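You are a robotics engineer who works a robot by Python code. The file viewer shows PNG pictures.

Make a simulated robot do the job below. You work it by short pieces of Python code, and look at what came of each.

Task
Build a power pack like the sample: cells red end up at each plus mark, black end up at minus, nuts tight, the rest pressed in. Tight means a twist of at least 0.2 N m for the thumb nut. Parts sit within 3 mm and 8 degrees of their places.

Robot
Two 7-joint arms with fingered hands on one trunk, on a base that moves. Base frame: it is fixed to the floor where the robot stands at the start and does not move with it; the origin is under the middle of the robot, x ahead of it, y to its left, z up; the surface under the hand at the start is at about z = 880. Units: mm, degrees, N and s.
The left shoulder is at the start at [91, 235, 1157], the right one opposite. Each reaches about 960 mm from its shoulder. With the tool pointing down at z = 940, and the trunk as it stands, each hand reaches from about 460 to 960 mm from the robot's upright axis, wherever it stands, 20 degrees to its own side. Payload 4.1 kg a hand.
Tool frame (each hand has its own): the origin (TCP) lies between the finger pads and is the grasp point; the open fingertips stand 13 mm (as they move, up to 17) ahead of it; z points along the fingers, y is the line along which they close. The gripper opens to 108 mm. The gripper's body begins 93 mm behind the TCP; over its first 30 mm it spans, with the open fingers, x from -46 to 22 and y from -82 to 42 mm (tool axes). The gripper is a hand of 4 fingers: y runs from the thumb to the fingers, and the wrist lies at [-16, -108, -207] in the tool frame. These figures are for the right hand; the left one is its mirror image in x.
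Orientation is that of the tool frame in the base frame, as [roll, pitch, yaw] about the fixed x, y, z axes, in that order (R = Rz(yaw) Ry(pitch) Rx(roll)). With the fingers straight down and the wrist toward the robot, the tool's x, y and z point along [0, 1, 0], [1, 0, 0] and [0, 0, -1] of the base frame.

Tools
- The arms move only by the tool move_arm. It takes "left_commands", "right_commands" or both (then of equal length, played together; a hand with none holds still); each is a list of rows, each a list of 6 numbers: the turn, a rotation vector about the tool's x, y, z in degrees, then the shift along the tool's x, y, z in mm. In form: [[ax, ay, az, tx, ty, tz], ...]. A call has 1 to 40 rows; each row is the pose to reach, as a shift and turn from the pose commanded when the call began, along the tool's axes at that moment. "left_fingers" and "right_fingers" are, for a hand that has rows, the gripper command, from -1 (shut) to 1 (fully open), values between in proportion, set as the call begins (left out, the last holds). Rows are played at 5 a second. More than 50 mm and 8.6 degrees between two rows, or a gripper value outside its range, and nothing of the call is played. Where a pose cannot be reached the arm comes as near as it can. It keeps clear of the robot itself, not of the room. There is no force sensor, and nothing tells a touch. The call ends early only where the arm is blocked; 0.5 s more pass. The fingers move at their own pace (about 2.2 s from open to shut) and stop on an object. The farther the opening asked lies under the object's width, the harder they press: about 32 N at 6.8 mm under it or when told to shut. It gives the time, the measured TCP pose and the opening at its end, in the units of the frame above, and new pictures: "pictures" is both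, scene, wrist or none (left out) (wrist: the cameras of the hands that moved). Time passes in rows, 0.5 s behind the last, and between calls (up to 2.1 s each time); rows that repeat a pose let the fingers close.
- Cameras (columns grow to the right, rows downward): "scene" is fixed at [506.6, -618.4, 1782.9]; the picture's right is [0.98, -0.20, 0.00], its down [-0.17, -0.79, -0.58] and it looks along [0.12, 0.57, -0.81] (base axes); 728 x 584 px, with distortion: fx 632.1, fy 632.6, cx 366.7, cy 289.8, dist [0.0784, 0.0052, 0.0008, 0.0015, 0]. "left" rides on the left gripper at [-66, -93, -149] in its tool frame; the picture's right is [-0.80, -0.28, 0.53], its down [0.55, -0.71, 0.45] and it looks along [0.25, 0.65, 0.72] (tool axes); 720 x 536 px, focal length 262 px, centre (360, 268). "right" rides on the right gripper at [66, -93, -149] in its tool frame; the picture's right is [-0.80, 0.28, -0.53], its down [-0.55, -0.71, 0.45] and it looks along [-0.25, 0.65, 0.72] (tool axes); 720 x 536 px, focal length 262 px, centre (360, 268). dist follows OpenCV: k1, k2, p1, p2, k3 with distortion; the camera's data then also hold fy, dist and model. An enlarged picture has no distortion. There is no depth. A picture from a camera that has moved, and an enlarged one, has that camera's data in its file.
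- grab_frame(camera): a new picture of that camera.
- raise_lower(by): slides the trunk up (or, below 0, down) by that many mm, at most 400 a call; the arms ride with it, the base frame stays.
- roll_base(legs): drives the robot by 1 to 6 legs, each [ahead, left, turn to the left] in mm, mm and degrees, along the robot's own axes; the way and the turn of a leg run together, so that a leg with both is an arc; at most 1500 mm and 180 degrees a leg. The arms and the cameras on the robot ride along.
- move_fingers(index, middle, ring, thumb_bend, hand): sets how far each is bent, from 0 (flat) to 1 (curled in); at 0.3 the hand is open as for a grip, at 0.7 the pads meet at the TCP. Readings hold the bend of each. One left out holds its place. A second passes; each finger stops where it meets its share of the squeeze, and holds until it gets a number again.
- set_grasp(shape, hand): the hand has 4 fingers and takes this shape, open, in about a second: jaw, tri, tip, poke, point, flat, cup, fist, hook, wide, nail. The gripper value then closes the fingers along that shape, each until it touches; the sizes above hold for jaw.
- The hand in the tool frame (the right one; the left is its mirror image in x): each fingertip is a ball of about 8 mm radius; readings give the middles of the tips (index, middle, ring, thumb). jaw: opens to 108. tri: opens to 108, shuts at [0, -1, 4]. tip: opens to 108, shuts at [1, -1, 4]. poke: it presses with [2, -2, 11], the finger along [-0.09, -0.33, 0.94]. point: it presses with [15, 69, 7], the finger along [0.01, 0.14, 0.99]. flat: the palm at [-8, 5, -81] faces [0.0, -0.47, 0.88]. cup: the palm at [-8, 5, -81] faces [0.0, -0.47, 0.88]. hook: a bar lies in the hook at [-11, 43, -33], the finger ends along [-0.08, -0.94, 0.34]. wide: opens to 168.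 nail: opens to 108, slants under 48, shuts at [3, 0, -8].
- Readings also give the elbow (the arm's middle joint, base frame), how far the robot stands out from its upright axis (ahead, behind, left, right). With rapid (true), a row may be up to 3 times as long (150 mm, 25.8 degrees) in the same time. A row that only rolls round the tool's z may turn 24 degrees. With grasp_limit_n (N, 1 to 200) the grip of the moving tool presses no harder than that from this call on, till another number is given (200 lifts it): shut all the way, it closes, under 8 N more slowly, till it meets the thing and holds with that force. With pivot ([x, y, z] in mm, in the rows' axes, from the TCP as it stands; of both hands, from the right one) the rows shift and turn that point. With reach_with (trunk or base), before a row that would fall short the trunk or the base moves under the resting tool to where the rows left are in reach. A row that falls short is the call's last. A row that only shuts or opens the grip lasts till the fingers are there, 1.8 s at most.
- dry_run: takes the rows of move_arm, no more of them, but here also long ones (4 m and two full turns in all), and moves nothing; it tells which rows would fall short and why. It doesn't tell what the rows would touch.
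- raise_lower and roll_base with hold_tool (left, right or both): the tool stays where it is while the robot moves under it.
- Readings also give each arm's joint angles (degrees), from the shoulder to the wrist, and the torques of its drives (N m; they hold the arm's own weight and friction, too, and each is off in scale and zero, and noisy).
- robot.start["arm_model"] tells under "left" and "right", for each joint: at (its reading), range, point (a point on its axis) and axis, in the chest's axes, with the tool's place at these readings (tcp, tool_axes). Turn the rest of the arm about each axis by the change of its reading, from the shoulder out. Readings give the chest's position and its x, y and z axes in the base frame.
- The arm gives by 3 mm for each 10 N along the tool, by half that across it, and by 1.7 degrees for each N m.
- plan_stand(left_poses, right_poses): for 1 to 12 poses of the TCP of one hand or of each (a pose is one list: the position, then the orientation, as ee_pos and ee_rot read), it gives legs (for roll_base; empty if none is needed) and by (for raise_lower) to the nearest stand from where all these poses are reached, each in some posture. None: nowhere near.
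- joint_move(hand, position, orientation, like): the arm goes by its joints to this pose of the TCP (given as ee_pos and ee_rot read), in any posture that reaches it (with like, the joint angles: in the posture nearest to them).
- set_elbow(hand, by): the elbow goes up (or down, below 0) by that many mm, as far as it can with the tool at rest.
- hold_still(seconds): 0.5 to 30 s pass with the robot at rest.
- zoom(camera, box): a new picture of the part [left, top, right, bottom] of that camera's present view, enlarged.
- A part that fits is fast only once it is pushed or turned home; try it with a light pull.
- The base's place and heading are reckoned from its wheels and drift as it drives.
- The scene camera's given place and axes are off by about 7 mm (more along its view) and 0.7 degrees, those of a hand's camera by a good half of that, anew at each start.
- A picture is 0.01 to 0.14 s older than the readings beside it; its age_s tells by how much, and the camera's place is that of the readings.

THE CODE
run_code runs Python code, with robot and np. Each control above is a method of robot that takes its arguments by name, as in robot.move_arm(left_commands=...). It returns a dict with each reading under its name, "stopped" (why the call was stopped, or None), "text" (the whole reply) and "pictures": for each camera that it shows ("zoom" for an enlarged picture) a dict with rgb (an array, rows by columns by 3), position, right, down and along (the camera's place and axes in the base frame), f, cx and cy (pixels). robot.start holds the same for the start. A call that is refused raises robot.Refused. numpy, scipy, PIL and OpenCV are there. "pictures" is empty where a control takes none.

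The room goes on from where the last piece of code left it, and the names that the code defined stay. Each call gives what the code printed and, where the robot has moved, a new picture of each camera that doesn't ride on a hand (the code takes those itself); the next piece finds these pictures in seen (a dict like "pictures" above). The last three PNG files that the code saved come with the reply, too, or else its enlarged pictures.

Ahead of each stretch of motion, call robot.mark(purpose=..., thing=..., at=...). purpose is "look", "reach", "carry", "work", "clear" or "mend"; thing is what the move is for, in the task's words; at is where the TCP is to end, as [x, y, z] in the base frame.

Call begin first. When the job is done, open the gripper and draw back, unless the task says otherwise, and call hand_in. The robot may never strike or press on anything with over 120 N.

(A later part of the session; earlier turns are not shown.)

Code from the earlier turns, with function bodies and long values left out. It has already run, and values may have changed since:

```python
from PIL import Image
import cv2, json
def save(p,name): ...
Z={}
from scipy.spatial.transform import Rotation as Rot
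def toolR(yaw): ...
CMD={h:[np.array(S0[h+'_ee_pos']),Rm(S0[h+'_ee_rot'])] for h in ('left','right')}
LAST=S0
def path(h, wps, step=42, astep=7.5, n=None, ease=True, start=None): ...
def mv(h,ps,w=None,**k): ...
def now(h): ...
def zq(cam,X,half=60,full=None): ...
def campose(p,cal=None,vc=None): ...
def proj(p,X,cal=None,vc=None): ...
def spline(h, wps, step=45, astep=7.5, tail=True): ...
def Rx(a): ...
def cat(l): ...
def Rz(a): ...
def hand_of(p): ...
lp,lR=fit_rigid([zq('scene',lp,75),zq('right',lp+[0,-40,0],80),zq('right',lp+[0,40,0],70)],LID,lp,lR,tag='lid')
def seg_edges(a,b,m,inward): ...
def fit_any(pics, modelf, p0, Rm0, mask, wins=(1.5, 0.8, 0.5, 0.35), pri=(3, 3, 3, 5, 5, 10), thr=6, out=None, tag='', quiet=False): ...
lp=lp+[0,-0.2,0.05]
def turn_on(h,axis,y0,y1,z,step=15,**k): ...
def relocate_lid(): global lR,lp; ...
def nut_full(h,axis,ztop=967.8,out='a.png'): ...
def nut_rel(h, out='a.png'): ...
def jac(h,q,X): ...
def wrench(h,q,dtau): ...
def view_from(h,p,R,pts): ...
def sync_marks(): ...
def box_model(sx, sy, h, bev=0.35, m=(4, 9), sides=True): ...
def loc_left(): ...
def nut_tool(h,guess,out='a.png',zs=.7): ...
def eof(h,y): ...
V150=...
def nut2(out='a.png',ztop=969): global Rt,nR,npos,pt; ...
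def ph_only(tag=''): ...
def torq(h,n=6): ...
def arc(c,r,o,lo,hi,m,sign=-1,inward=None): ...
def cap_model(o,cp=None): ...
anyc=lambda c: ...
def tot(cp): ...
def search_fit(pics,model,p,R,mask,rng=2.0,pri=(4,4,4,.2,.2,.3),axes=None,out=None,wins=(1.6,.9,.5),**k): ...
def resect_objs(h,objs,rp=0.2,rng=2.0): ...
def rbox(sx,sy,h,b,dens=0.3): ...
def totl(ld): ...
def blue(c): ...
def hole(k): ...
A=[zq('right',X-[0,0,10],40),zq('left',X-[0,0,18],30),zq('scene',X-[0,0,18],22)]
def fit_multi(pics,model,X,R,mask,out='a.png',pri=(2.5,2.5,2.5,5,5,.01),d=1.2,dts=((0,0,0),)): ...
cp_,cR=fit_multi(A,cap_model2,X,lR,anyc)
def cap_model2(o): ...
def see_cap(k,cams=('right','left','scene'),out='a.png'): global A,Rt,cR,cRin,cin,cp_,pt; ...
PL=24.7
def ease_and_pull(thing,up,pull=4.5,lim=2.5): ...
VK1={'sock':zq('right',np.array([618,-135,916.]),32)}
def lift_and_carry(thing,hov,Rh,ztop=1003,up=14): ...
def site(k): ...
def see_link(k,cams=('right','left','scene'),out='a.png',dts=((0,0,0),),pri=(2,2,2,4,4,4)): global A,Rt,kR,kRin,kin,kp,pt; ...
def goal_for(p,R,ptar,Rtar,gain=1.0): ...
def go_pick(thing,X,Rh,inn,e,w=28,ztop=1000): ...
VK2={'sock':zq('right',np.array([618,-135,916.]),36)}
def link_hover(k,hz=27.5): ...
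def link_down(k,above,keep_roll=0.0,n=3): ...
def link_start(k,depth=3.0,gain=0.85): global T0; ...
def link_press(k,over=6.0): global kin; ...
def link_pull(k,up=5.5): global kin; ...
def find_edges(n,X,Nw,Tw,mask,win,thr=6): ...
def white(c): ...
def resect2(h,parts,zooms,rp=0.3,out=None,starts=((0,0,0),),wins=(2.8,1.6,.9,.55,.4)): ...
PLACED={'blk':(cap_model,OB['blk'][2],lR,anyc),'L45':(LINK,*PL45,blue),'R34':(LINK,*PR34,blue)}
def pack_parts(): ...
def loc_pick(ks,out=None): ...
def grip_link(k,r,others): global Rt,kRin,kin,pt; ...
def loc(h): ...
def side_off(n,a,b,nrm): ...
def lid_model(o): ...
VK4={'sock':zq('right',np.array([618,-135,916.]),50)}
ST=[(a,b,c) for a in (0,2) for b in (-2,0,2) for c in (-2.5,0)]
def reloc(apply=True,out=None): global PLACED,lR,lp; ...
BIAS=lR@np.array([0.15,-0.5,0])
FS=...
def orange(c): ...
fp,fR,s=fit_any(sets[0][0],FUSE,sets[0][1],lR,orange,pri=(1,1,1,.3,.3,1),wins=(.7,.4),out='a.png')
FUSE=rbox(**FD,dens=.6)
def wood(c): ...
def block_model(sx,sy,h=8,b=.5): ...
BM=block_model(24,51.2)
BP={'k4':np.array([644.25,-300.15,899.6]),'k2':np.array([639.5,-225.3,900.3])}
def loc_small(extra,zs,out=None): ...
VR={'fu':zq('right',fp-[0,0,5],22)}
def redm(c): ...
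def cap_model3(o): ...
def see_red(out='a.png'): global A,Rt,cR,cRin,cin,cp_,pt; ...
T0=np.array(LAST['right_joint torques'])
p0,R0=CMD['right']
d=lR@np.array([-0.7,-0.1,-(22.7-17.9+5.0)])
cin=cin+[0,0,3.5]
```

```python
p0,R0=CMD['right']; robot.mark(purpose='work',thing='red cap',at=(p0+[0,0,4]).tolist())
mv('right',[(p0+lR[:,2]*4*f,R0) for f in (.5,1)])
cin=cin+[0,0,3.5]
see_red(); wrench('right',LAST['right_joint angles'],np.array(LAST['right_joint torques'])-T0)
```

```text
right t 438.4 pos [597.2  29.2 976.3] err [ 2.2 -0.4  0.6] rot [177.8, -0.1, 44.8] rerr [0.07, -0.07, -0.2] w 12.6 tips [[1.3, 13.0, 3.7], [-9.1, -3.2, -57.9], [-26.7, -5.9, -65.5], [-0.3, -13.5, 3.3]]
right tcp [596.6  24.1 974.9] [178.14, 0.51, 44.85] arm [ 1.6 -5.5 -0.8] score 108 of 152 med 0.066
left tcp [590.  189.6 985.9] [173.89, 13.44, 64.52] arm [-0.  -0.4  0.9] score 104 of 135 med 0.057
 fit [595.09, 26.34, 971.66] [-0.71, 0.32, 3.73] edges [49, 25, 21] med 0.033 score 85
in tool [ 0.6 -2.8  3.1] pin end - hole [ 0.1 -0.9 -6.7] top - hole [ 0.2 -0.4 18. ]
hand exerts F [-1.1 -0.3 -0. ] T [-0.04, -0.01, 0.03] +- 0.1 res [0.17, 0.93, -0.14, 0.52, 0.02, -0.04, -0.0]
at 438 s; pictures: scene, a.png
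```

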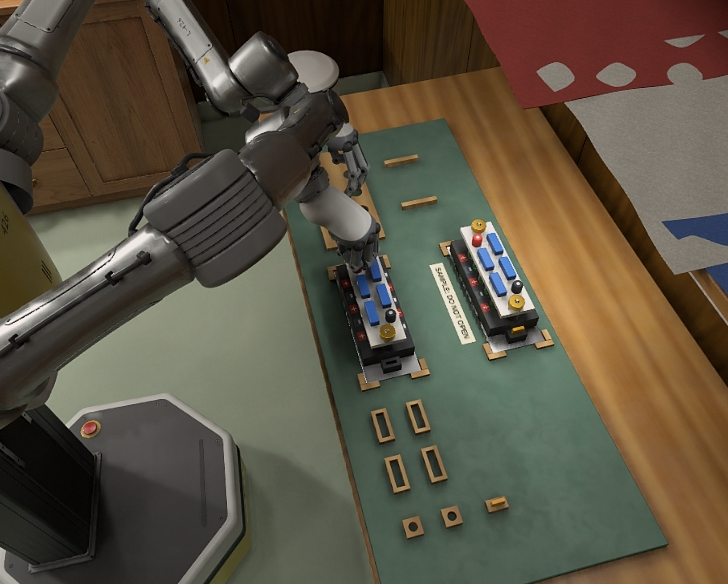

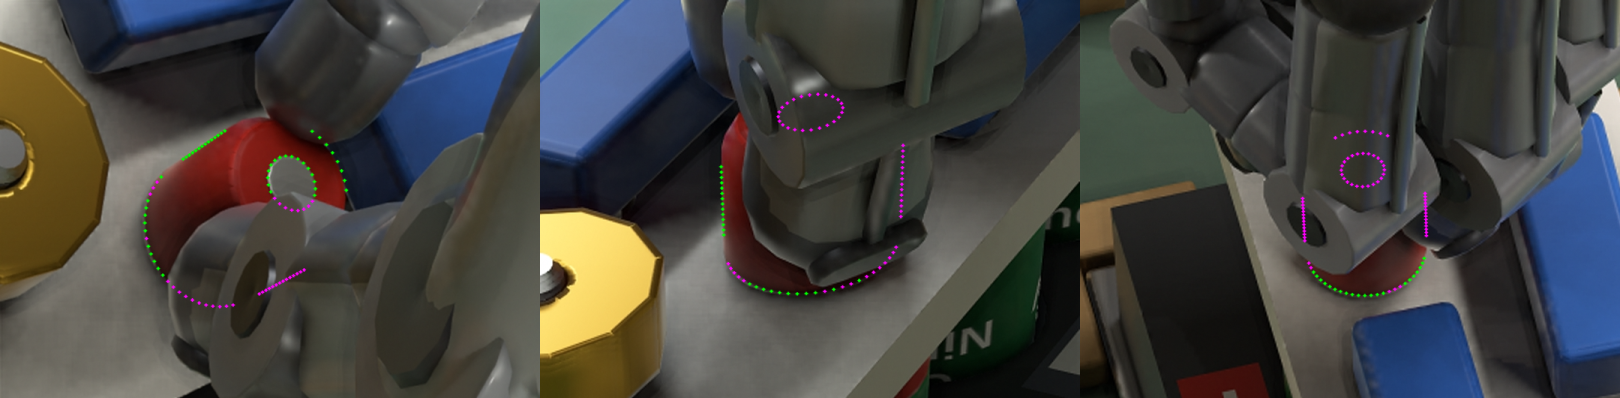

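```python
PLACED['red']=(cap_model,cp_.copy()-[0,0,.1],lR,anyc); FREE=[]
ks=sorted([k for k in Z if k[0]=='z' and k[1:].isdigit()],key=lambda k:int(k[1:]))
trip=[]
for a_,b_,c_ in zip(ks,ks[1:],ks[2:]):
    if (Z[a_]['cam'],Z[b_]['cam'],Z[c_]['cam'])==('right','left','scene') and abs(Z[a_]['f']-1814)<40 and abs(Z[b_]['f']-2774)<60: trip.append((a_,b_,c_))
for t in trip: print(t,hand_of(Z[t[0]])[0])
```

```text
('z1381', 'z1382', 'z1383') [600.9 -65.1 981.2]
('z1388', 'z1389', 'z1390') [602.7 -66.5 976.8]
('z1395', 'z1396', 'z1397') [601.4 -64.  970.1]
('z1402', 'z1403', 'z1404') [602.3 -65.4 964.8]
('z1409', 'z1410', 'z1411') [603.1 -64.5 967.9]
('z1432', 'z1433', 'z1434') [626.1 -39.3 982.7]
('z1439', 'z1440', 'z1441') [629.4 -36.7 975.6]
('z1446', 'z1447', 'z1448') [628.7 -36.7 969.6]
('z1453', 'z1454', 'z1455') [627.8 -37.9 964.9]
('z1460', 'z1461', 'z1462') [628.3 -38.5 967.9]
('z1487', 'z1488', 'z1489') [598.1 -13.5 983.5]
('z1510', 'z1511', 'z1512') [598.1 -13.5 983.5]
('z1517', 'z1518', 'z1519') [599.  -13.9 975. ]
('z1524', 'z1525', 'z1526') [599.2 -13.1 969.6]
('z1531', 'z1532', 'z1533') [598.5 -13.1 965.2]
('z1538', 'z1539', 'z1540') [599.9 -13.3 967.5]
('z1568', 'z1569', 'z1570') [626.7  14.9 980.8]
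('z1576', 'z1577', 'z1578') [626.7  14.9 980.8]
('z1583', 'z1584', 'z1585') [624.5  16.1 974.7]
('z1590', 'z1591', 'z1592') [625.   17.6 971. ]
('z1597', 'z1598', 'z1599') [624.9  16.8 965.4]
('z1604', 'z1605', 'z1606') [625.4  16.7 969.6]
at 438 s; pictures: none, as the robot has not moved
```

```python
t=trip[0]; ptq,Rtq=hand_of(Z[t[0]])
def show_balls(t,cs,r=7.5,out='a.png'):
    ptq,Rtq=hand_of(Z[t[0]]); ims=[]
    for n in t:
        im=Z[n]['rgb'].copy(); o,Rc=campose(Z[n])
        for c in cs:
            X=ptq+Rtq@np.array(c,float); d=(X-o)/np.linalg.norm(X-o); e1=np.cross(d,[0,0,1.]); e1/=np.linalg.norm(e1); e2=np.cross(d,e1); a=np.linspace(0,2*np.pi,60)
            uv=proj(Z[n],X+r*(np.outer(np.cos(a),e1)+np.outer(np.sin(a),e2))); cv2.polylines(im,[np.round(uv*16).astype(np.int32)],True,(0,255,255),1,cv2.LINE_AA,4)
        ims.append(im)
    for im,f in zip(ims,'abc'): Image.fromarray(im).save(f+'.png')
show_balls(t,[(0.8,11.1,4.1),(0.2,-14.5,2.6)])
```

```text
at 438 s; pictures: a.png, b.png, c.png
```

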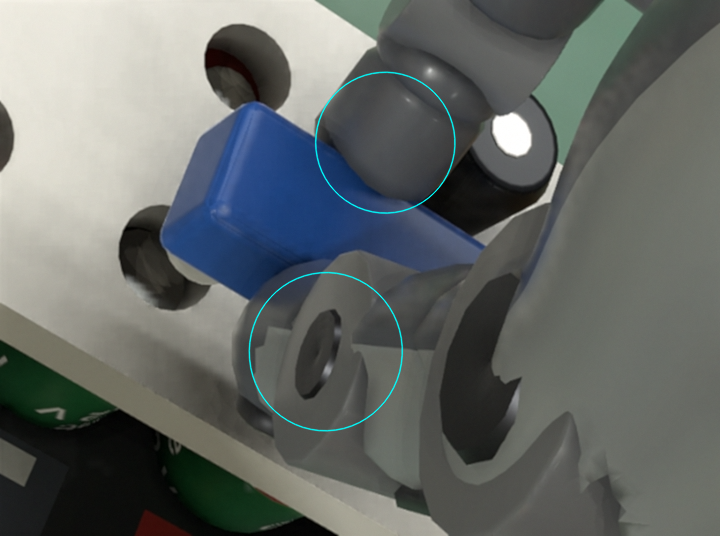

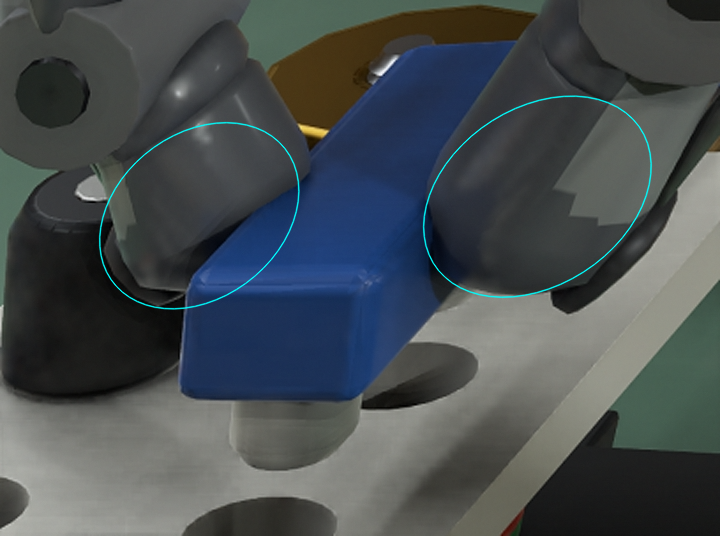

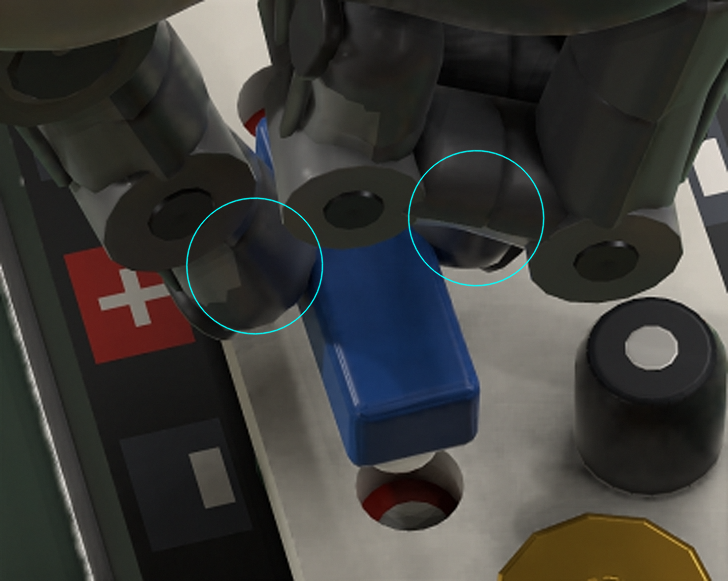

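```python
fp,fR,s=fit_any([FS['fu'],VR['fu'],V150['fu']],FUSE,fp,lR,orange,pri=(1,1,1,.3,.3,1),wins=(1.2,.7,.4),out='c.png')
RF=Rx(12)@Rot.from_rotvec(np.radians([0,-2,0])).as_matrix()@toolR(2.2); FIN=np.array([0.8,-2.0,3.0])
def fC(p,R): return p-3.2*R[:,2]
p0,R0=CMD['right']; hov=fC(fp,lR)+[0,0,21]-RF@FIN-np.array([3.0,-3.0,-3.5])
robot.mark(purpose='clear',thing='red cap',at=(p0+[0,0,22]).tolist())
mv('right',[(p0+[0,0,4],R0),(p0+[0,0,12],R0),(p0+[0,0,24],R0)],w=24,grasp_limit_n=12)
robot.mark(purpose='reach',thing='fuse',at=hov.tolist())
Rmid=R0@Rot.from_rotvec(.5*Rot.from_matrix(R0.T@RF).as_rotvec()).as_matrix()
mv('right',spline('right',[(np.r_[p0[:2]+[5,-25],1006],R0),(np.r_[655,-170,996],Rmid),(hov+[0,0,20],RF),(hov,RF)]),w=32)
print(LAST['right_joint angles'],LAST['right_elbow'])
save(robot.grab_frame(camera='right')['pictures']['right'],'b.png')
```

```text
fit [714.21, -371.29, 910.73] [0.5, 0.14, 3.58] edges [46, 43, 36] med 0.047 score 93
right t 439.5 pos [ 596.4   27.5 1001.4] err [ 1.4 -2.1  1.7] rot [177.8, 0.0, 44.9] rerr [0.0, 0.0, -0.1] w 24.2 tips [[0.1, 19.2, 3.8], [-9.6, -3.0, -53.5], [-26.7, -6.7, -61.1], [-1.0, -20.2, 2.9]]
right t 443.2 pos [ 714.8 -368.4  934.8] err [ 1.7  1.2 -0.1] rot [177.6, -12.0, 92.0] rerr [0.08, 0.07, -0.23] w 31.9 tips [[-0.3, 23.1, 3.6], [-9.5, -4.3, -50.4], [-27.4, -7.5, -60.5], [-1.9, -24.0, 2.1]]
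[88.5, 78.8, -103.9, 81.8, -69.4, 28.4, -164.4] [299.8, -540.6, 1238.7]
at 443 s; pictures: scene, c.png, b.png
```

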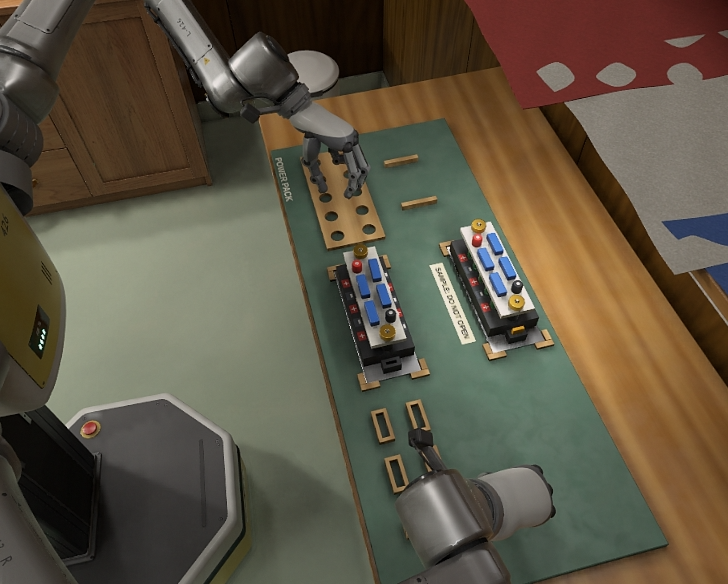

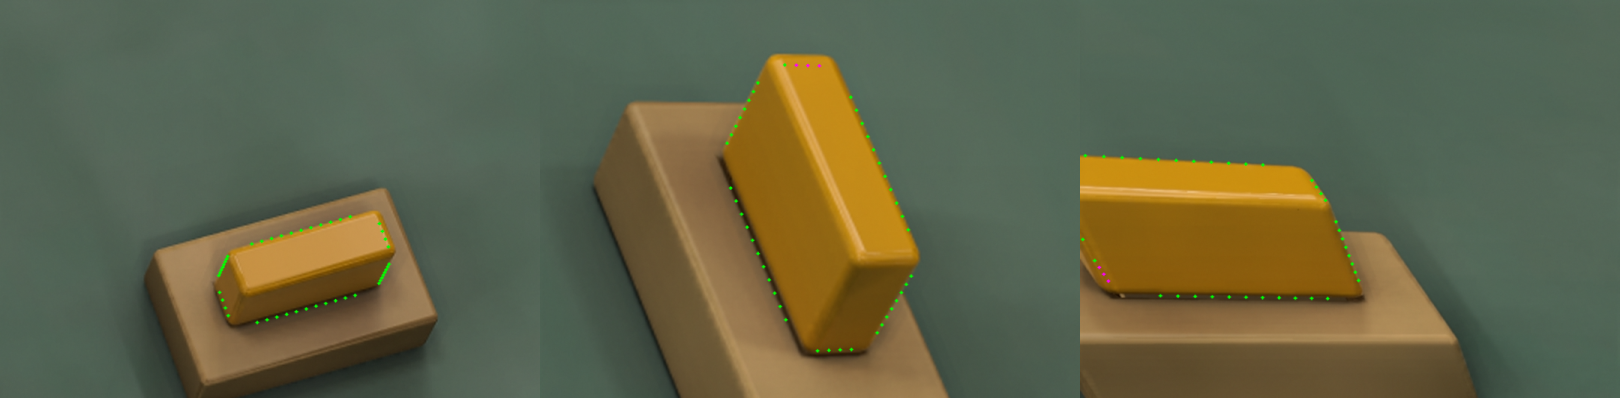

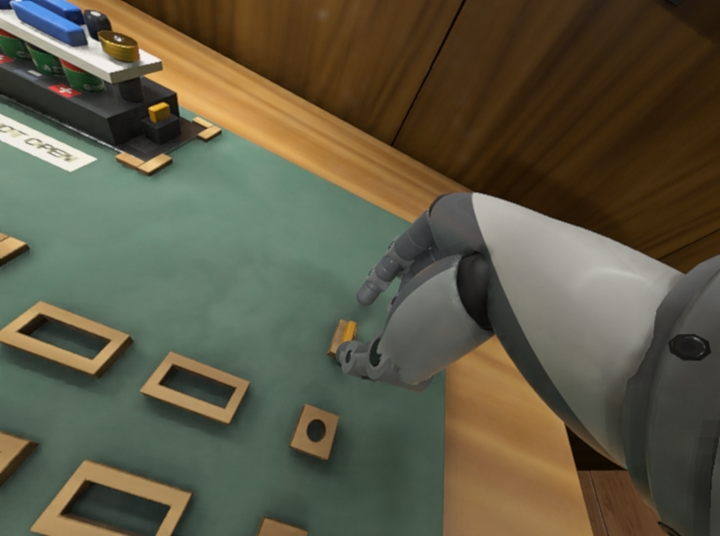

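```python
reloc()
SS=zq('scene',lp+lR@[0.4,-108.8,-41],18); save(Z[SS],'b.png')
def loc_fu(out=None):
    parts=[(BM,p,lR,wood) for p in BP.values()]+[(FUSE,fp,fR,orange)]
    return resect2('right',parts,[(BP['k2']-[0,0,3],75),(BP['k4']-[0,0,3],65),(fp-[0,0,5],28)],rp=.25,starts=ST,out=out)
pt,Rt=loc_fu(out='c.png')
n=zq('right',fp-[0,0,5],28); r=fit_any([n],FUSE,fp,fR,orange,pri=(1,1,.4,1,1,1),wins=(1.2,.7,.4),out='a.png'); print('fuse in tool',Rt.T@(fC(r[0],r[1])-pt))
```

```text
lid shift [-0.01, -0.02, 0.0] -0.02 score 65
right tcp [ 714.5 -374.5  939. ] [177.49, -11.75, 92.14] arm [ 1.4 -4.9  4.1] score 91 of 138 med 0.063
 fit [713.34, -371.34, 910.65] [0.5, 0.25, 3.71] edges [11] med 0.014 score 11
fuse in tool [-3.3 -2.5 31.4]
at 443 s; pictures: b.png, c.png, a.png
```

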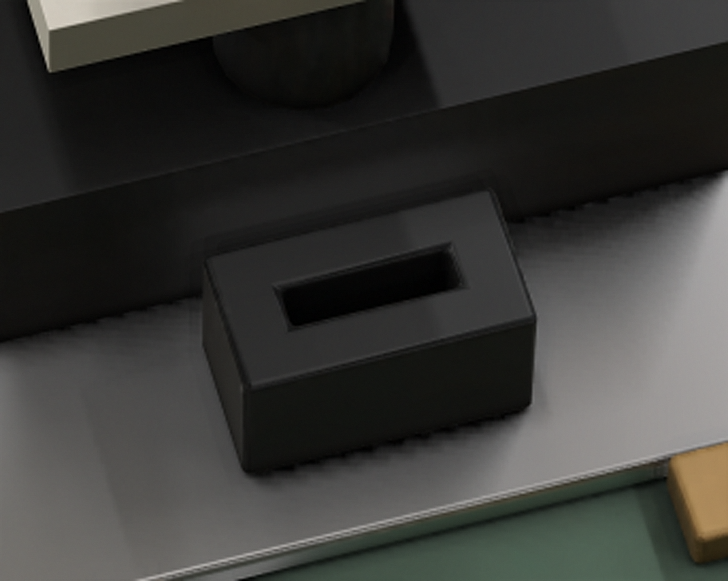

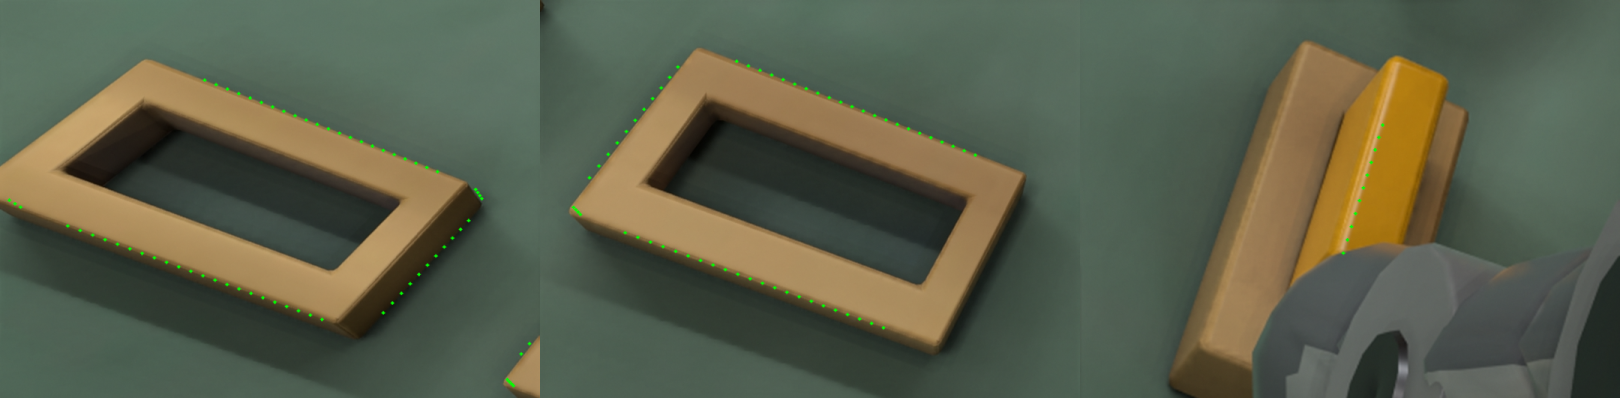

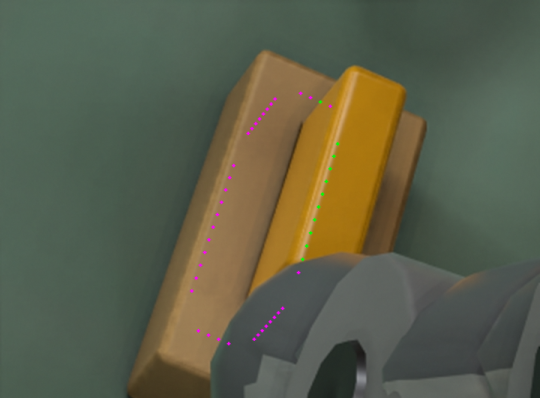

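```python
def ring_model(sx,sy,ix,iy):
    def f(o):
        E=[]
        for s in (1,-1):
            E+=[seg_edges([s*sx/2,-sy/2,0],[s*sx/2,sy/2,0],14,np.array([-s,0,0.])),seg_edges([-sx/2,s*sy/2,0],[sx/2,s*sy/2,0],8,np.array([0,-s,0.]))]
            E+=[seg_edges([s*ix/2,-iy/2,0],[s*ix/2,iy/2,0],12,np.array([s,0,0.])),seg_edges([-ix/2,s*iy/2,0],[ix/2,s*iy/2,0],6,np.array([0,s,0.]))]
        return cat(E)
    return f
sn={k:zq('scene',BP[k],28) for k in ('k1','k3')}
RD=dict(sx=23.6,sy=50.6,ix=12.4,iy=39.4)
for it in range(2):
    for k in RD:
        vals=RD[k]+.3*np.arange(-3,4); sc=[sum(fit_any([sn[q]],ring_model(**{**RD,k:v}),BP[q],lR,wood,pri=(1,1,.02,.02,.02,.5),wins=(.9,.5,.35),quiet=True)[2] for q in sn) for v in vals]; RD[k]=round(float(vals[int(np.argmax(sc))]),2)
print(RD); BM=ring_model(**RD)
for q in sn: print(fit_any([sn[q]],BM,BP[q],lR,wood,pri=(1,1,.02,.02,.02,.5),wins=(.9,.5,.35),out='b.png')[0]-BP[q])
pt,Rt=loc_fu(out='c.png')
n=zq('right',fp-[0,0,5],28); r=fit_any([n],FUSE,fp,fR,orange,pri=(1,1,.4,1,1,1),wins=(1.2,.7,.4),out='a.png'); print('fuse in tool',Rt.T@(fC(r[0],r[1])-pt))
```

```text
{'sx': 23.9, 'sy': 50.9, 'ix': 12.4, 'iy': 39.4}
 fit [584.47, -228.84, 900.45] [0.43, 0.15, 3.59] edges [80] med 0.042 score 70
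[-0.1 -0.3 -0. ]
 fit [589.28, -303.72, 899.75] [0.43, 0.15, 3.59] edges [77] med 0.039 score 70
[-0.1 -0.3 -0. ]
right tcp [ 716.3 -371.6  931.4] [177.51, -11.91, 92.23] arm [ 3.1 -2.  -3.5] score 132 of 190 med 0.094
 fit [715.14, -371.26, 910.71] [-1.48, 0.1, 2.82] edges [34] med 0.089 score 24
fuse in tool [-4.7 -2.1 23.3]
at 443 s; pictures: b.png, c.png, a.png
```

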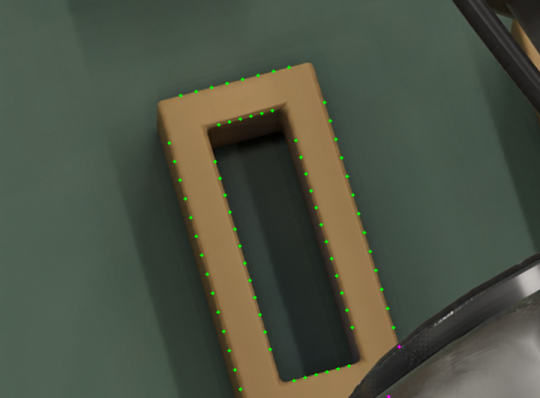

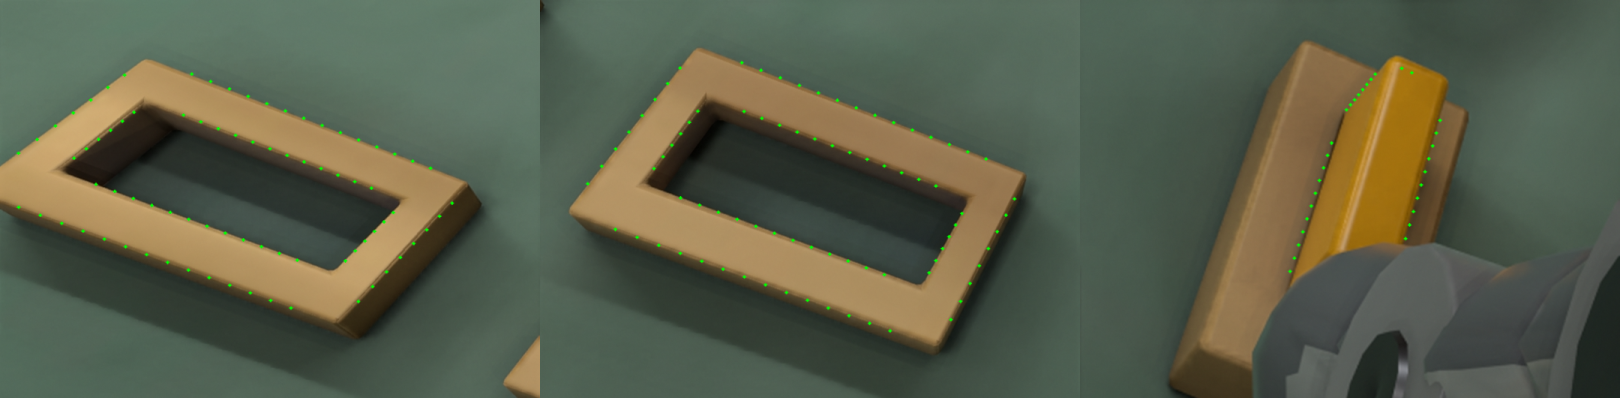

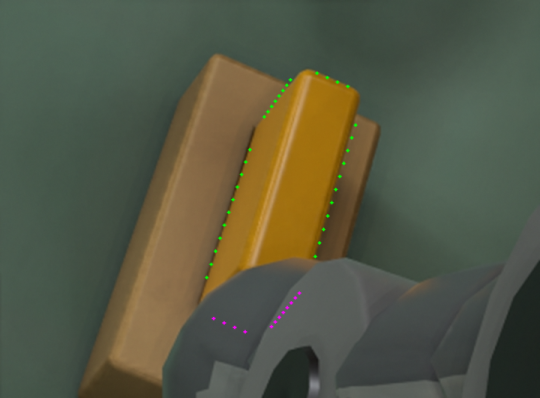

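```python
for k in BP: BP[k]=BP[k]+[-0.1,-0.3,0]
fp=np.array([714.5,-371.35,911.0])
pt,Rt=loc_fu()
p0,R0=CMD['right']; d=Rt@(Rt.T@(fC(fp,fR)-pt)-FIN); g=(p0+d,R0); print(d)
robot.mark(purpose='reach',thing='fuse',at=g[0].tolist())
mv('right',path('right',[(p0+d*[1,1,.4],R0),g],n=3))
pt,Rt=loc_fu(out='c.png')
n=zq('right',fp-[0,0,5],36); r=fit_any([n],FUSE,fp,fR,orange,pri=(1,1,.4,.3,.3,.5),wins=(1.2,.7,.4),out='a.png'); print('fuse in tool',Rt.T@(fC(r[0],r[1])-pt))
```

```text
right tcp [ 716.2 -371.9  930.9] [177.61, -12.02, 92.2] arm [ 3.1 -2.3 -4. ] score 128 of 193 med 0.103
[  0.2  -0.8 -20.3]
right t 444.1 pos [ 713.4 -369.6  914.5] err [ 0.1  0.8 -0.1] rot [177.6, -12.0, 92.0] rerr [0.08, 0.07, -0.23] w 31.9 tips [[-0.3, 23.1, 3.6], [-9.5, -4.3, -50.4], [-27.4, -7.5, -60.5], [-1.9, -24.0, 2.1]]
right tcp [ 716.6 -373.   909.8] [177.56, -12.1, 92.25] arm [ 3.3 -2.6 -4.9] score 129 of 192 med 0.089
 fit [714.59, -371.43, 910.94] [0.37, 0.15, 3.45] edges [42] med 0.034 score 29
fuse in tool [ 1.2 -2.1  2.2]
at 444 s; pictures: scene, c.png, a.png
```

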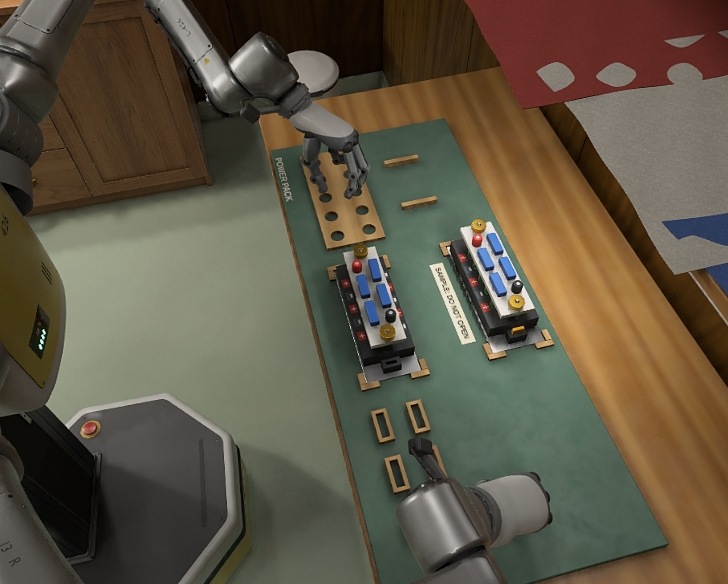

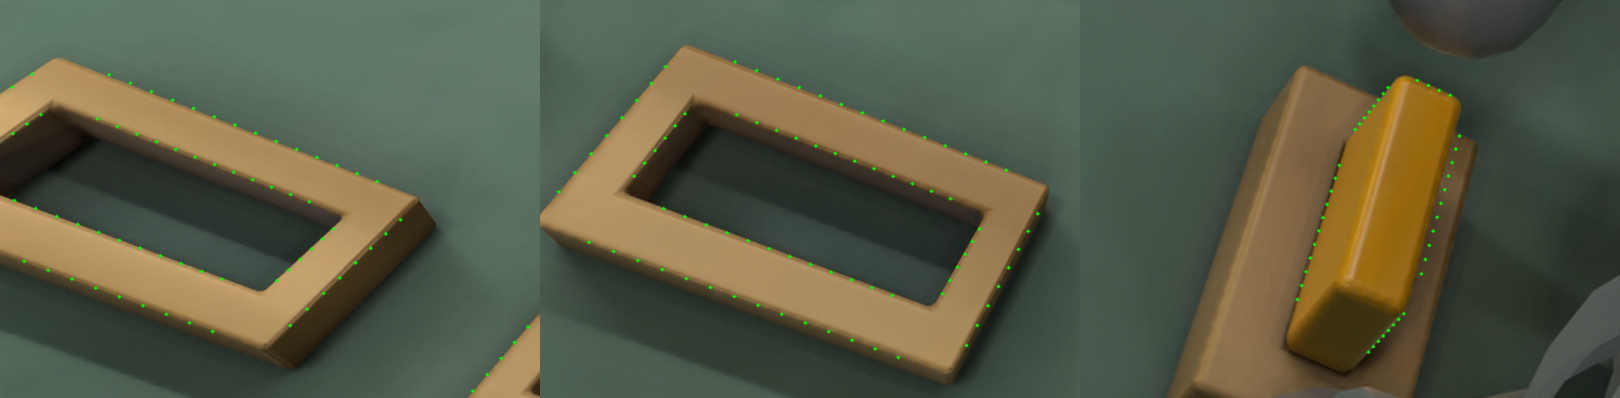

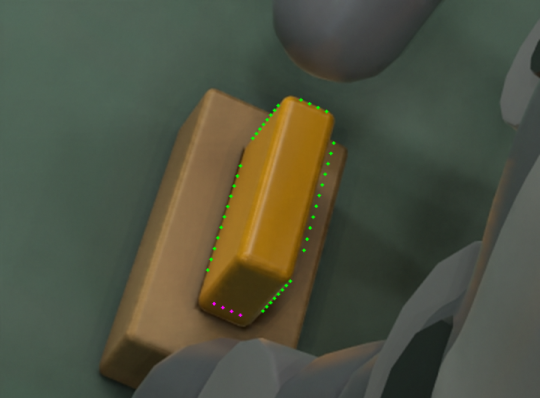

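```python
orange.outer=lambda c:~((c[...,0]>3.0*c[...,2]+8)&(c[...,0]>c[...,1]))
vw=[n,VR['fu'],FS['fu']]
FD=dict(sx=19.0,sy=5.6,h=11.5,b=.7)
def sc_f(fd):
    m=rbox(**fd,dens=.6); return sum(fit_any([v],m,fp,fR,orange,pri=(1,1,.3,.3,.3,.5),wins=(1,.6,.35),quiet=True)[2] for v in vw)/len(m(np.array([100,100,100.]))[0])
for it in range(2):
    for k,d in dict(sx=.25,sy=.15,h=.25,b=.15).items():
        vals=FD[k]+d*np.arange(-3,4); sc=[sc_f({**FD,k:v}) for v in vals]; FD[k]=round(float(vals[int(np.argmax(sc))]),2)
print(FD,sc_f(FD)); FUSE=rbox(**FD,dens=.6)
r=fit_any(vw,FUSE,fp,fR,orange,pri=(1,1,1,.3,.3,.5),wins=(1,.6,.35),out='a.png'); fp,fR=r[:2]
pt,Rt=loc_fu(); print('fuse in tool',Rt.T@(fC(fp,fR)-pt))
```

```text
{'sx': 18.75, 'sy': 5.45, 'h': 11.75, 'b': 0.7} 2.7731754370007113
 fit [714.25, -371.2, 911.29] [0.35, 0.17, 3.59] edges [47, 48, 48] med 0.032 score 121
right tcp [ 716.6 -373.   910.2] [177.43, -11.99, 92.28] arm [ 3.3 -2.6 -4.4] score 146 of 198 med 0.073
fuse in tool [ 1.5 -2.4  2.4]
at 444 s; pictures: a.png
```

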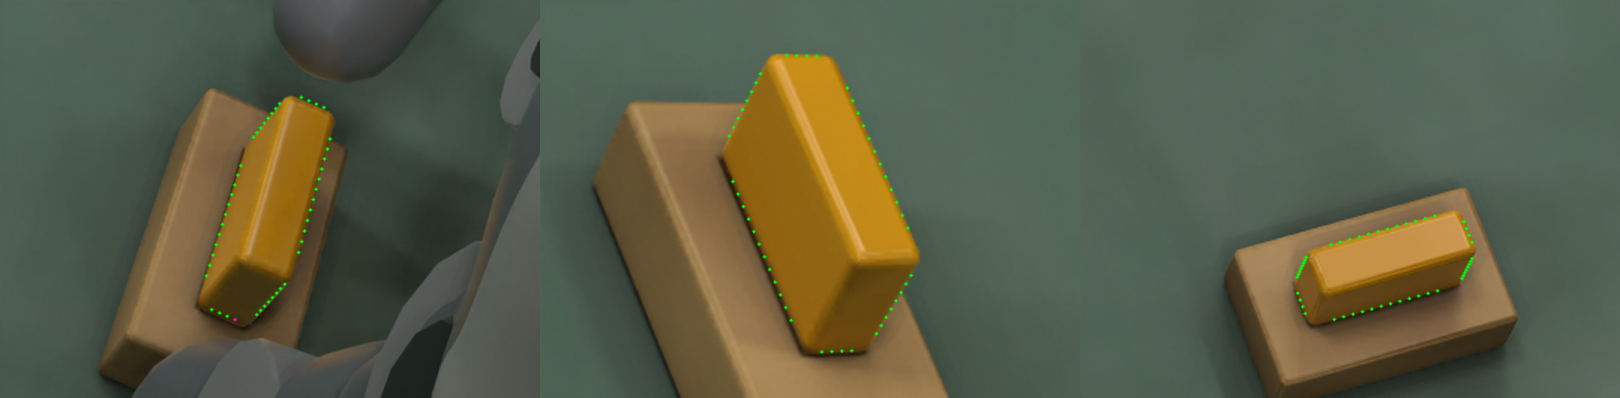

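```python
FD['sx']=18.9; FUSE=rbox(**FD,dens=.6)
p0,R0=CMD['right']; g=(p0+Rt@np.array([0.5,-0.3,-0.5]),R0)
robot.mark(purpose='reach',thing='fuse',at=g[0].tolist())
mv('right',[g]*5,w=0,grasp_limit_n=9)
pt,Rt=loc_fu()
n=zq('right',fp-[0,0,5],36); r=fit_any([n],FUSE,fp,fR,orange,pri=(1,1,.4,3,2,3),wins=(1.2,.7,.4),out='a.png'); print('fuse in tool',Rt.T@(fC(r[0],r[1])-pt)); save(Z[n],'b.png')
```

```text
right t 446.6 pos [ 714.6 -370.3  914.4] err [ 1.6 -0.3 -0.8] rot [177.6, -12.0, 92.0] rerr [0.08, 0.07, -0.23] w 15.7 tips [[-0.3, 14.8, 4.2], [-9.8, -3.1, -63.1], [-27.1, -6.0, -69.7], [-0.6, -15.2, 2.5]]
right tcp [ 716.6 -372.5  911.3] [177.73, -11.95, 92.13] arm [ 3.6 -2.5 -3.9] score 129 of 178 med 0.084
 fit [713.71, -371.32, 911.24] [0.05, -0.6, 5.07] edges [28] med 0.075 score 22
fuse in tool [ 0.6 -2.9  3.3]
at 447 s; pictures: scene, a.png, b.png
```

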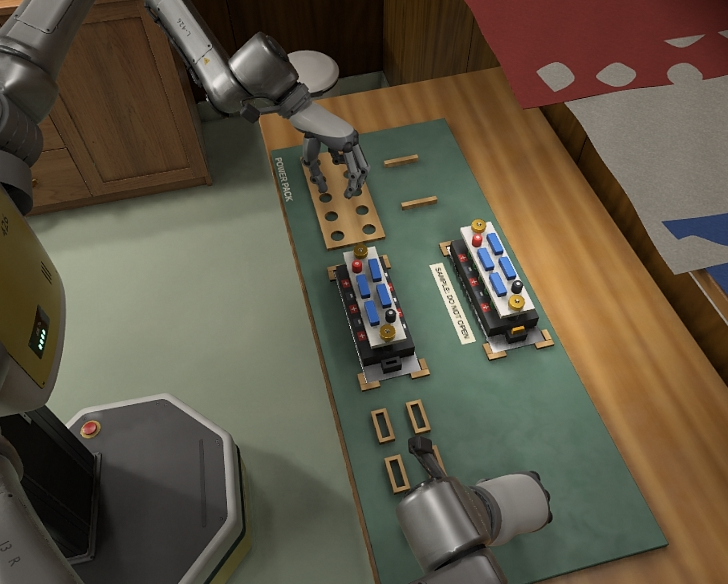

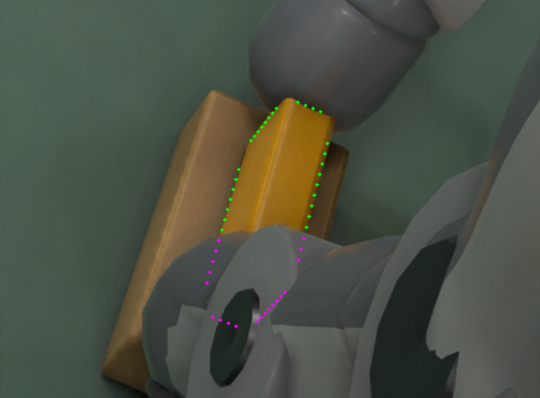

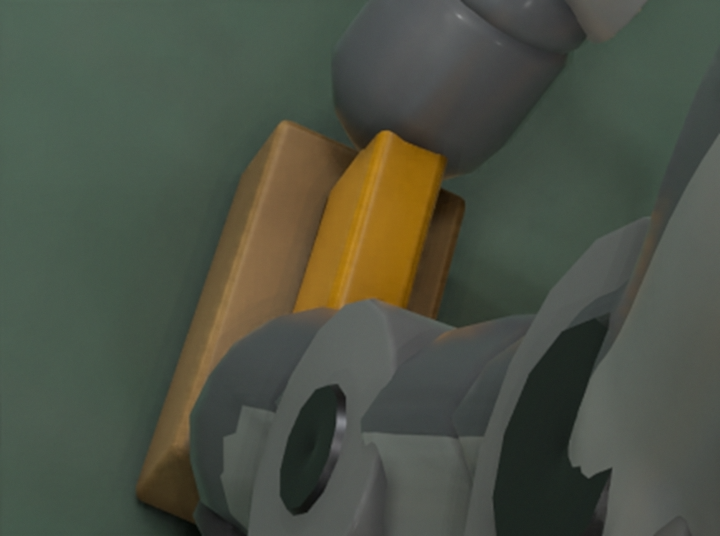

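```python
SK=np.array([0.4,-108.75,-39.6])
def sock(): return lp+lR@SK
fin=Rt.T@(r[0]-pt); fRin=Rt.T@r[1]
p0,R0=CMD['right']; RS=Rz(-0.8)@R0; eS=np.array([3.8,-2.8,-2.2])
hov=sock()+[0,-3,27]-RS@fin-eS
robot.mark(purpose='carry',thing='fuse',at=hov.tolist())
rows=[(p0+[0,0,2.5],R0),(p0+[0,0,7],R0),(p0+[0,0,14],R0)]
CMD['right'],keep=[rows[-1][0],R0],CMD['right']
rows+=spline('right',[(p0+[0,0,38],R0),(hov+[4,-45,8],RS),(hov,RS)],step=40); CMD['right']=keep
mv('right',rows)
print(LAST['right_joint angles'])
save(robot.grab_frame(camera='right')['pictures']['right'],'c.png')
X=hov+eS+RS@fin
save(Z[zq('right',X-[0,0,14],45)],'a.png'); save(Z[zq('scene',X-[0,0,18],24)],'b.png')
```

```text
right t 450.3 pos [ 619.2 -134.8  944.7] err [2.  1.2 2.6] rot [177.7, -12.1, 91.5] rerr [0.18, 0.17, 0.09] w 17.7 tips [[1.5, 16.3, 3.9], [-9.8, -2.2, -63.2], [-27.6, -4.9, -71.5], [0.0, -13.9, 2.6]]
[107.2, 63.2, -108.4, 110.4, -114.5, 41.6, -91.5]
at 450 s; pictures: scene, c.png, a.png, b.png
```

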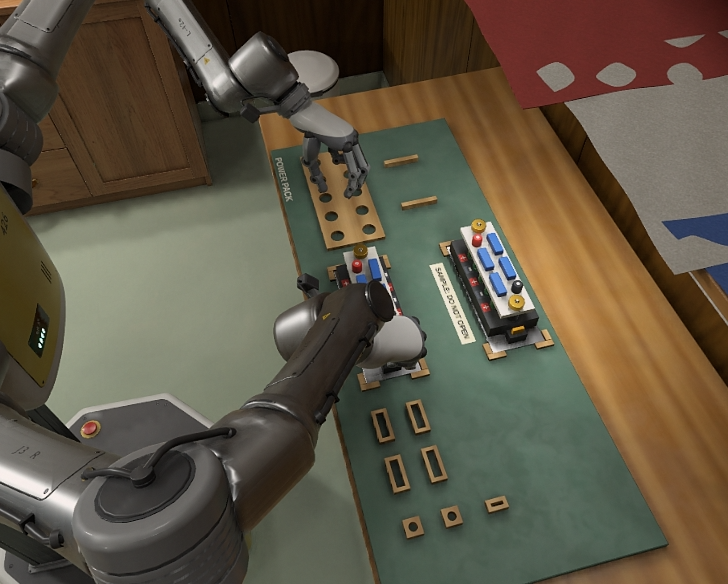

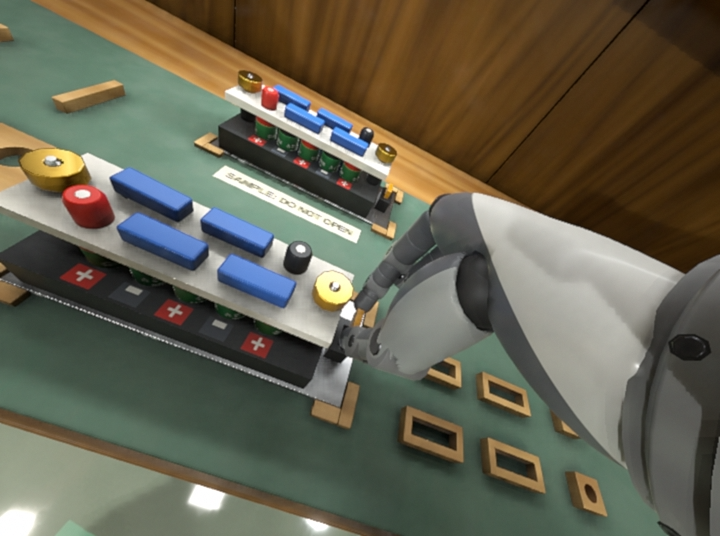

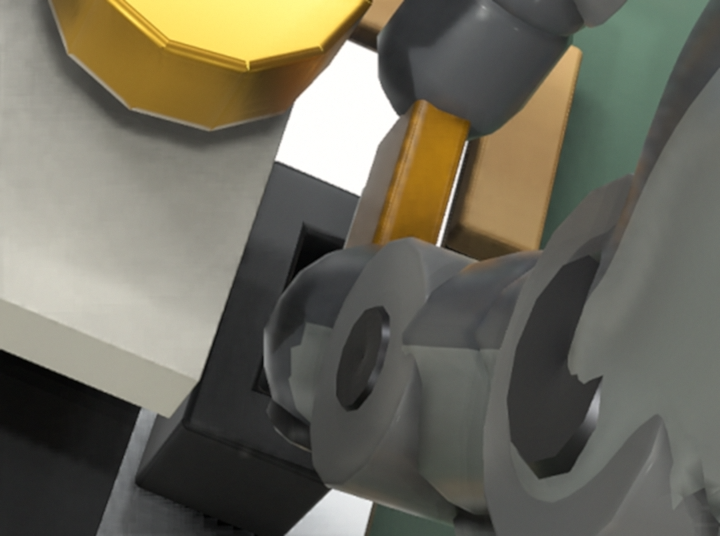

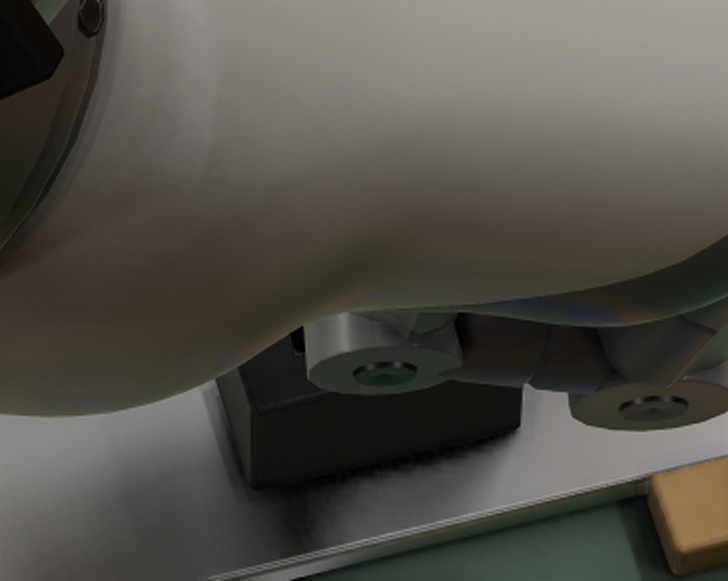

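```python
def bright(n,g=0.5):
    im=(255*(Z[n]['rgb']/255.)**g).astype(np.uint8); return im
def brighten(n):
    m=n+'b'
    if m not in Z: Z[m]={k:v for k,v in Z[n].items() if k!='cm'}; Z[m]['rgb']=np.clip(Z[n]['rgb'].astype(float)*3.2,0,255).astype(np.uint8)
    return m
SD=dict(sx=29.6,sy=15.6,ix=17.6,iy=4.2,dz=0.6)
def sock_model(sd=None):
    s_=sd or SD
    def f(o):
        E=[]
        for s in (1,-1):
            E+=[seg_edges([s*s_['sx']/2,-s_['sy']/2,0],[s*s_['sx']/2,s_['sy']/2,0],8,np.array([-s,0,0.])),seg_edges([-s_['sx']/2,s*s_['sy']/2,0],[s_['sx']/2,s*s_['sy']/2,0],14,np.array([0,-s,0.]))]
            E+=[seg_edges([s*s_['ix']/2,-s_['iy']/2,-s_['dz']],[s*s_['ix']/2,s_['iy']/2,-s_['dz']],5,np.array([s,0,0.])),seg_edges([-s_['ix']/2,s*s_['iy']/2,-s_['dz']],[s_['ix']/2,s*s_['iy']/2,-s_['dz']],14,np.array([0,s,0.]))]
        return cat(E)
    return f
vs=[brighten(n) for n in (SS,VK1['sock'],VK2['sock'],VK4['sock'])]
def sc_s(sd): return sum(fit_any([v],sock_model(sd),sock(),lR,anyc,pri=(1,1,.1,.05,.05,.3),wins=(.9,.5,.3),quiet=True)[2] for v in vs)
for it in range(2):
    for k,d in dict(ix=.25,iy=.2,sx=.25,sy=.2).items():
        vals=SD[k]+d*np.arange(-3,4); sc=[sc_s({**SD,k:v}) for v in vals]; SD[k]=round(float(vals[int(np.argmax(sc))]),2)
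print(SD); SOCK=sock_model()
q=fit_any(vs[:3],SOCK,sock(),lR,anyc,pri=(1,1,1,.05,.05,.3),wins=(.9,.5,.3),out='b.png'); print(lR.T@(q[0]-lp))
q=fit_any(vs[:1],SOCK,sock(),lR,anyc,pri=(1,1,.05,.05,.05,.3),wins=(.9,.5,.3)); print(lR.T@(q[0]-lp))
```

```text
{'sx': 29.1, 'sy': 16.0, 'ix': 17.85, 'iy': 5.0, 'dz': 0.6}
 fit [618.17, -134.58, 913.67] [0.42, 0.15, 3.53] edges [82, 81, 82] med 0.123 score 147
[   0.4 -108.8  -38.8]
 fit [618.4, -134.03, 912.84] [0.42, 0.15, 3.64] edges [82] med 0.058 score 63
[   0.7 -108.3  -39.6]
at 450 s; pictures: b.png
```

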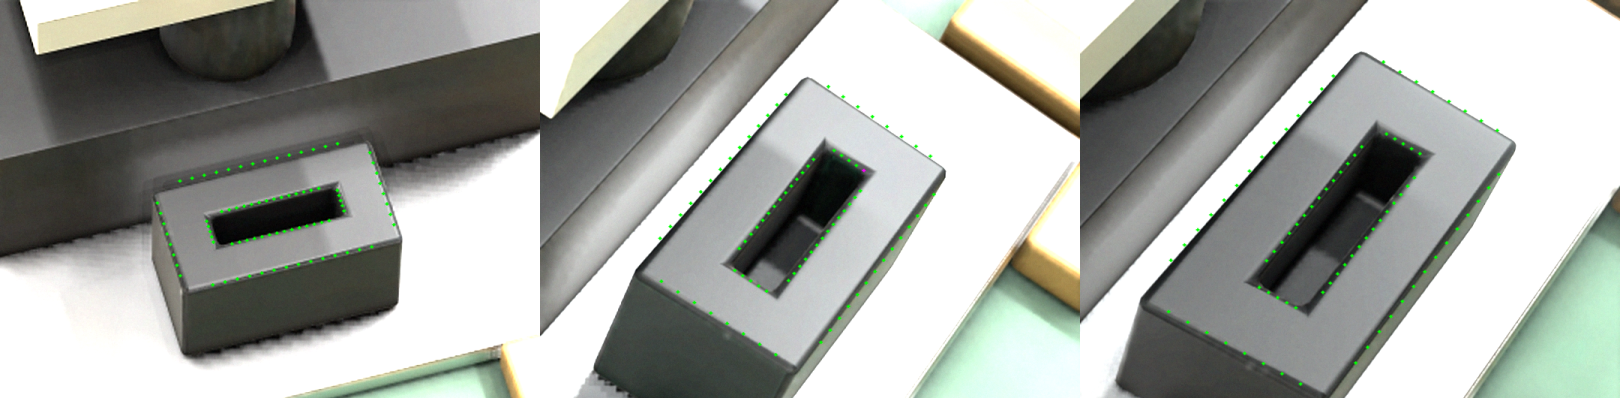

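```python
SD=dict(sx=29.7,sy=15.8,ix=17.85,iy=4.8,dz=0.45); SOCK=sock_model(); SK=np.array([0.45,-108.55,-39.4])
def rbox_in(sx,sy,h,b,dens=.8):
    # silhouette plus the top edge of the face turned to the camera
    return rbox(sx,sy,h,b,dens)
def fusem(c): return (c[...,0]>1.15*c[...,2]+4)&(c[...,0]>c[...,1])
def loc_sock():
    parts=pack_parts()
    return resect2('right',parts,[(lp+lR@[0,-62,0],62),(lp+lR@[0,30,0],80)],rp=.3,starts=((0,0,0),(0,1.5,-1.5),(1.5,0,-2)))
def see_fuse(out='a.png'):
    global pt,Rt,fq,fqR,NF
    pt,Rt=loc_sock(); X=pt+Rt@fin
    NF=zq('right',X-[0,0,9],30)
    fq,fqR,s=search_fit([NF],FUSE,X,Rt@fRin,fusem,rng=.6,pri=(1,1,.25,4,1.0,4),wins=(1.2,.7,.4),out=out)
    print('fuse top - socket',lR.T@(fq-sock()),'tilt',np.degrees(Rot.from_matrix(lR.T@fqR).as_rotvec()),'blade end',lR.T@(fq-fqR[:,2]*FBL-sock()),'in tool',Rt.T@(fq-pt),'was',fin,'score',round(s))
    m=brighten(zq('right',sock(),30)); q=fit_any([m],SOCK,sock(),lR,anyc,pri=(.7,.7,.05,.05,.05,.1),wins=(.8,.5,.3),out='b.png',quiet=True); print('socket seen at',lR.T@(q[0]-sock()),round(q[2]))
FBL=19.7
see_fuse(); save(Z[NF],'c.png')
```

```text
right tcp [ 620.8 -137.1  941.8] [178.01, -12.14, 91.47] arm [ 3.6 -1.1 -0.3] score 235 of 334 med 0.076
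fuse top - socket [ 0.2 -1.2 28.5] tilt [ 1.4 -0.8  0.5] blade end [ 0.5 -0.7  8.8] in tool [ 1.3 -2.2  0.5] was [ 1.3 -2.8  0.2] score 21
socket seen at [-0.  -0.2  0. ] 43
at 450 s; pictures: a.png, b.png, c.png
```

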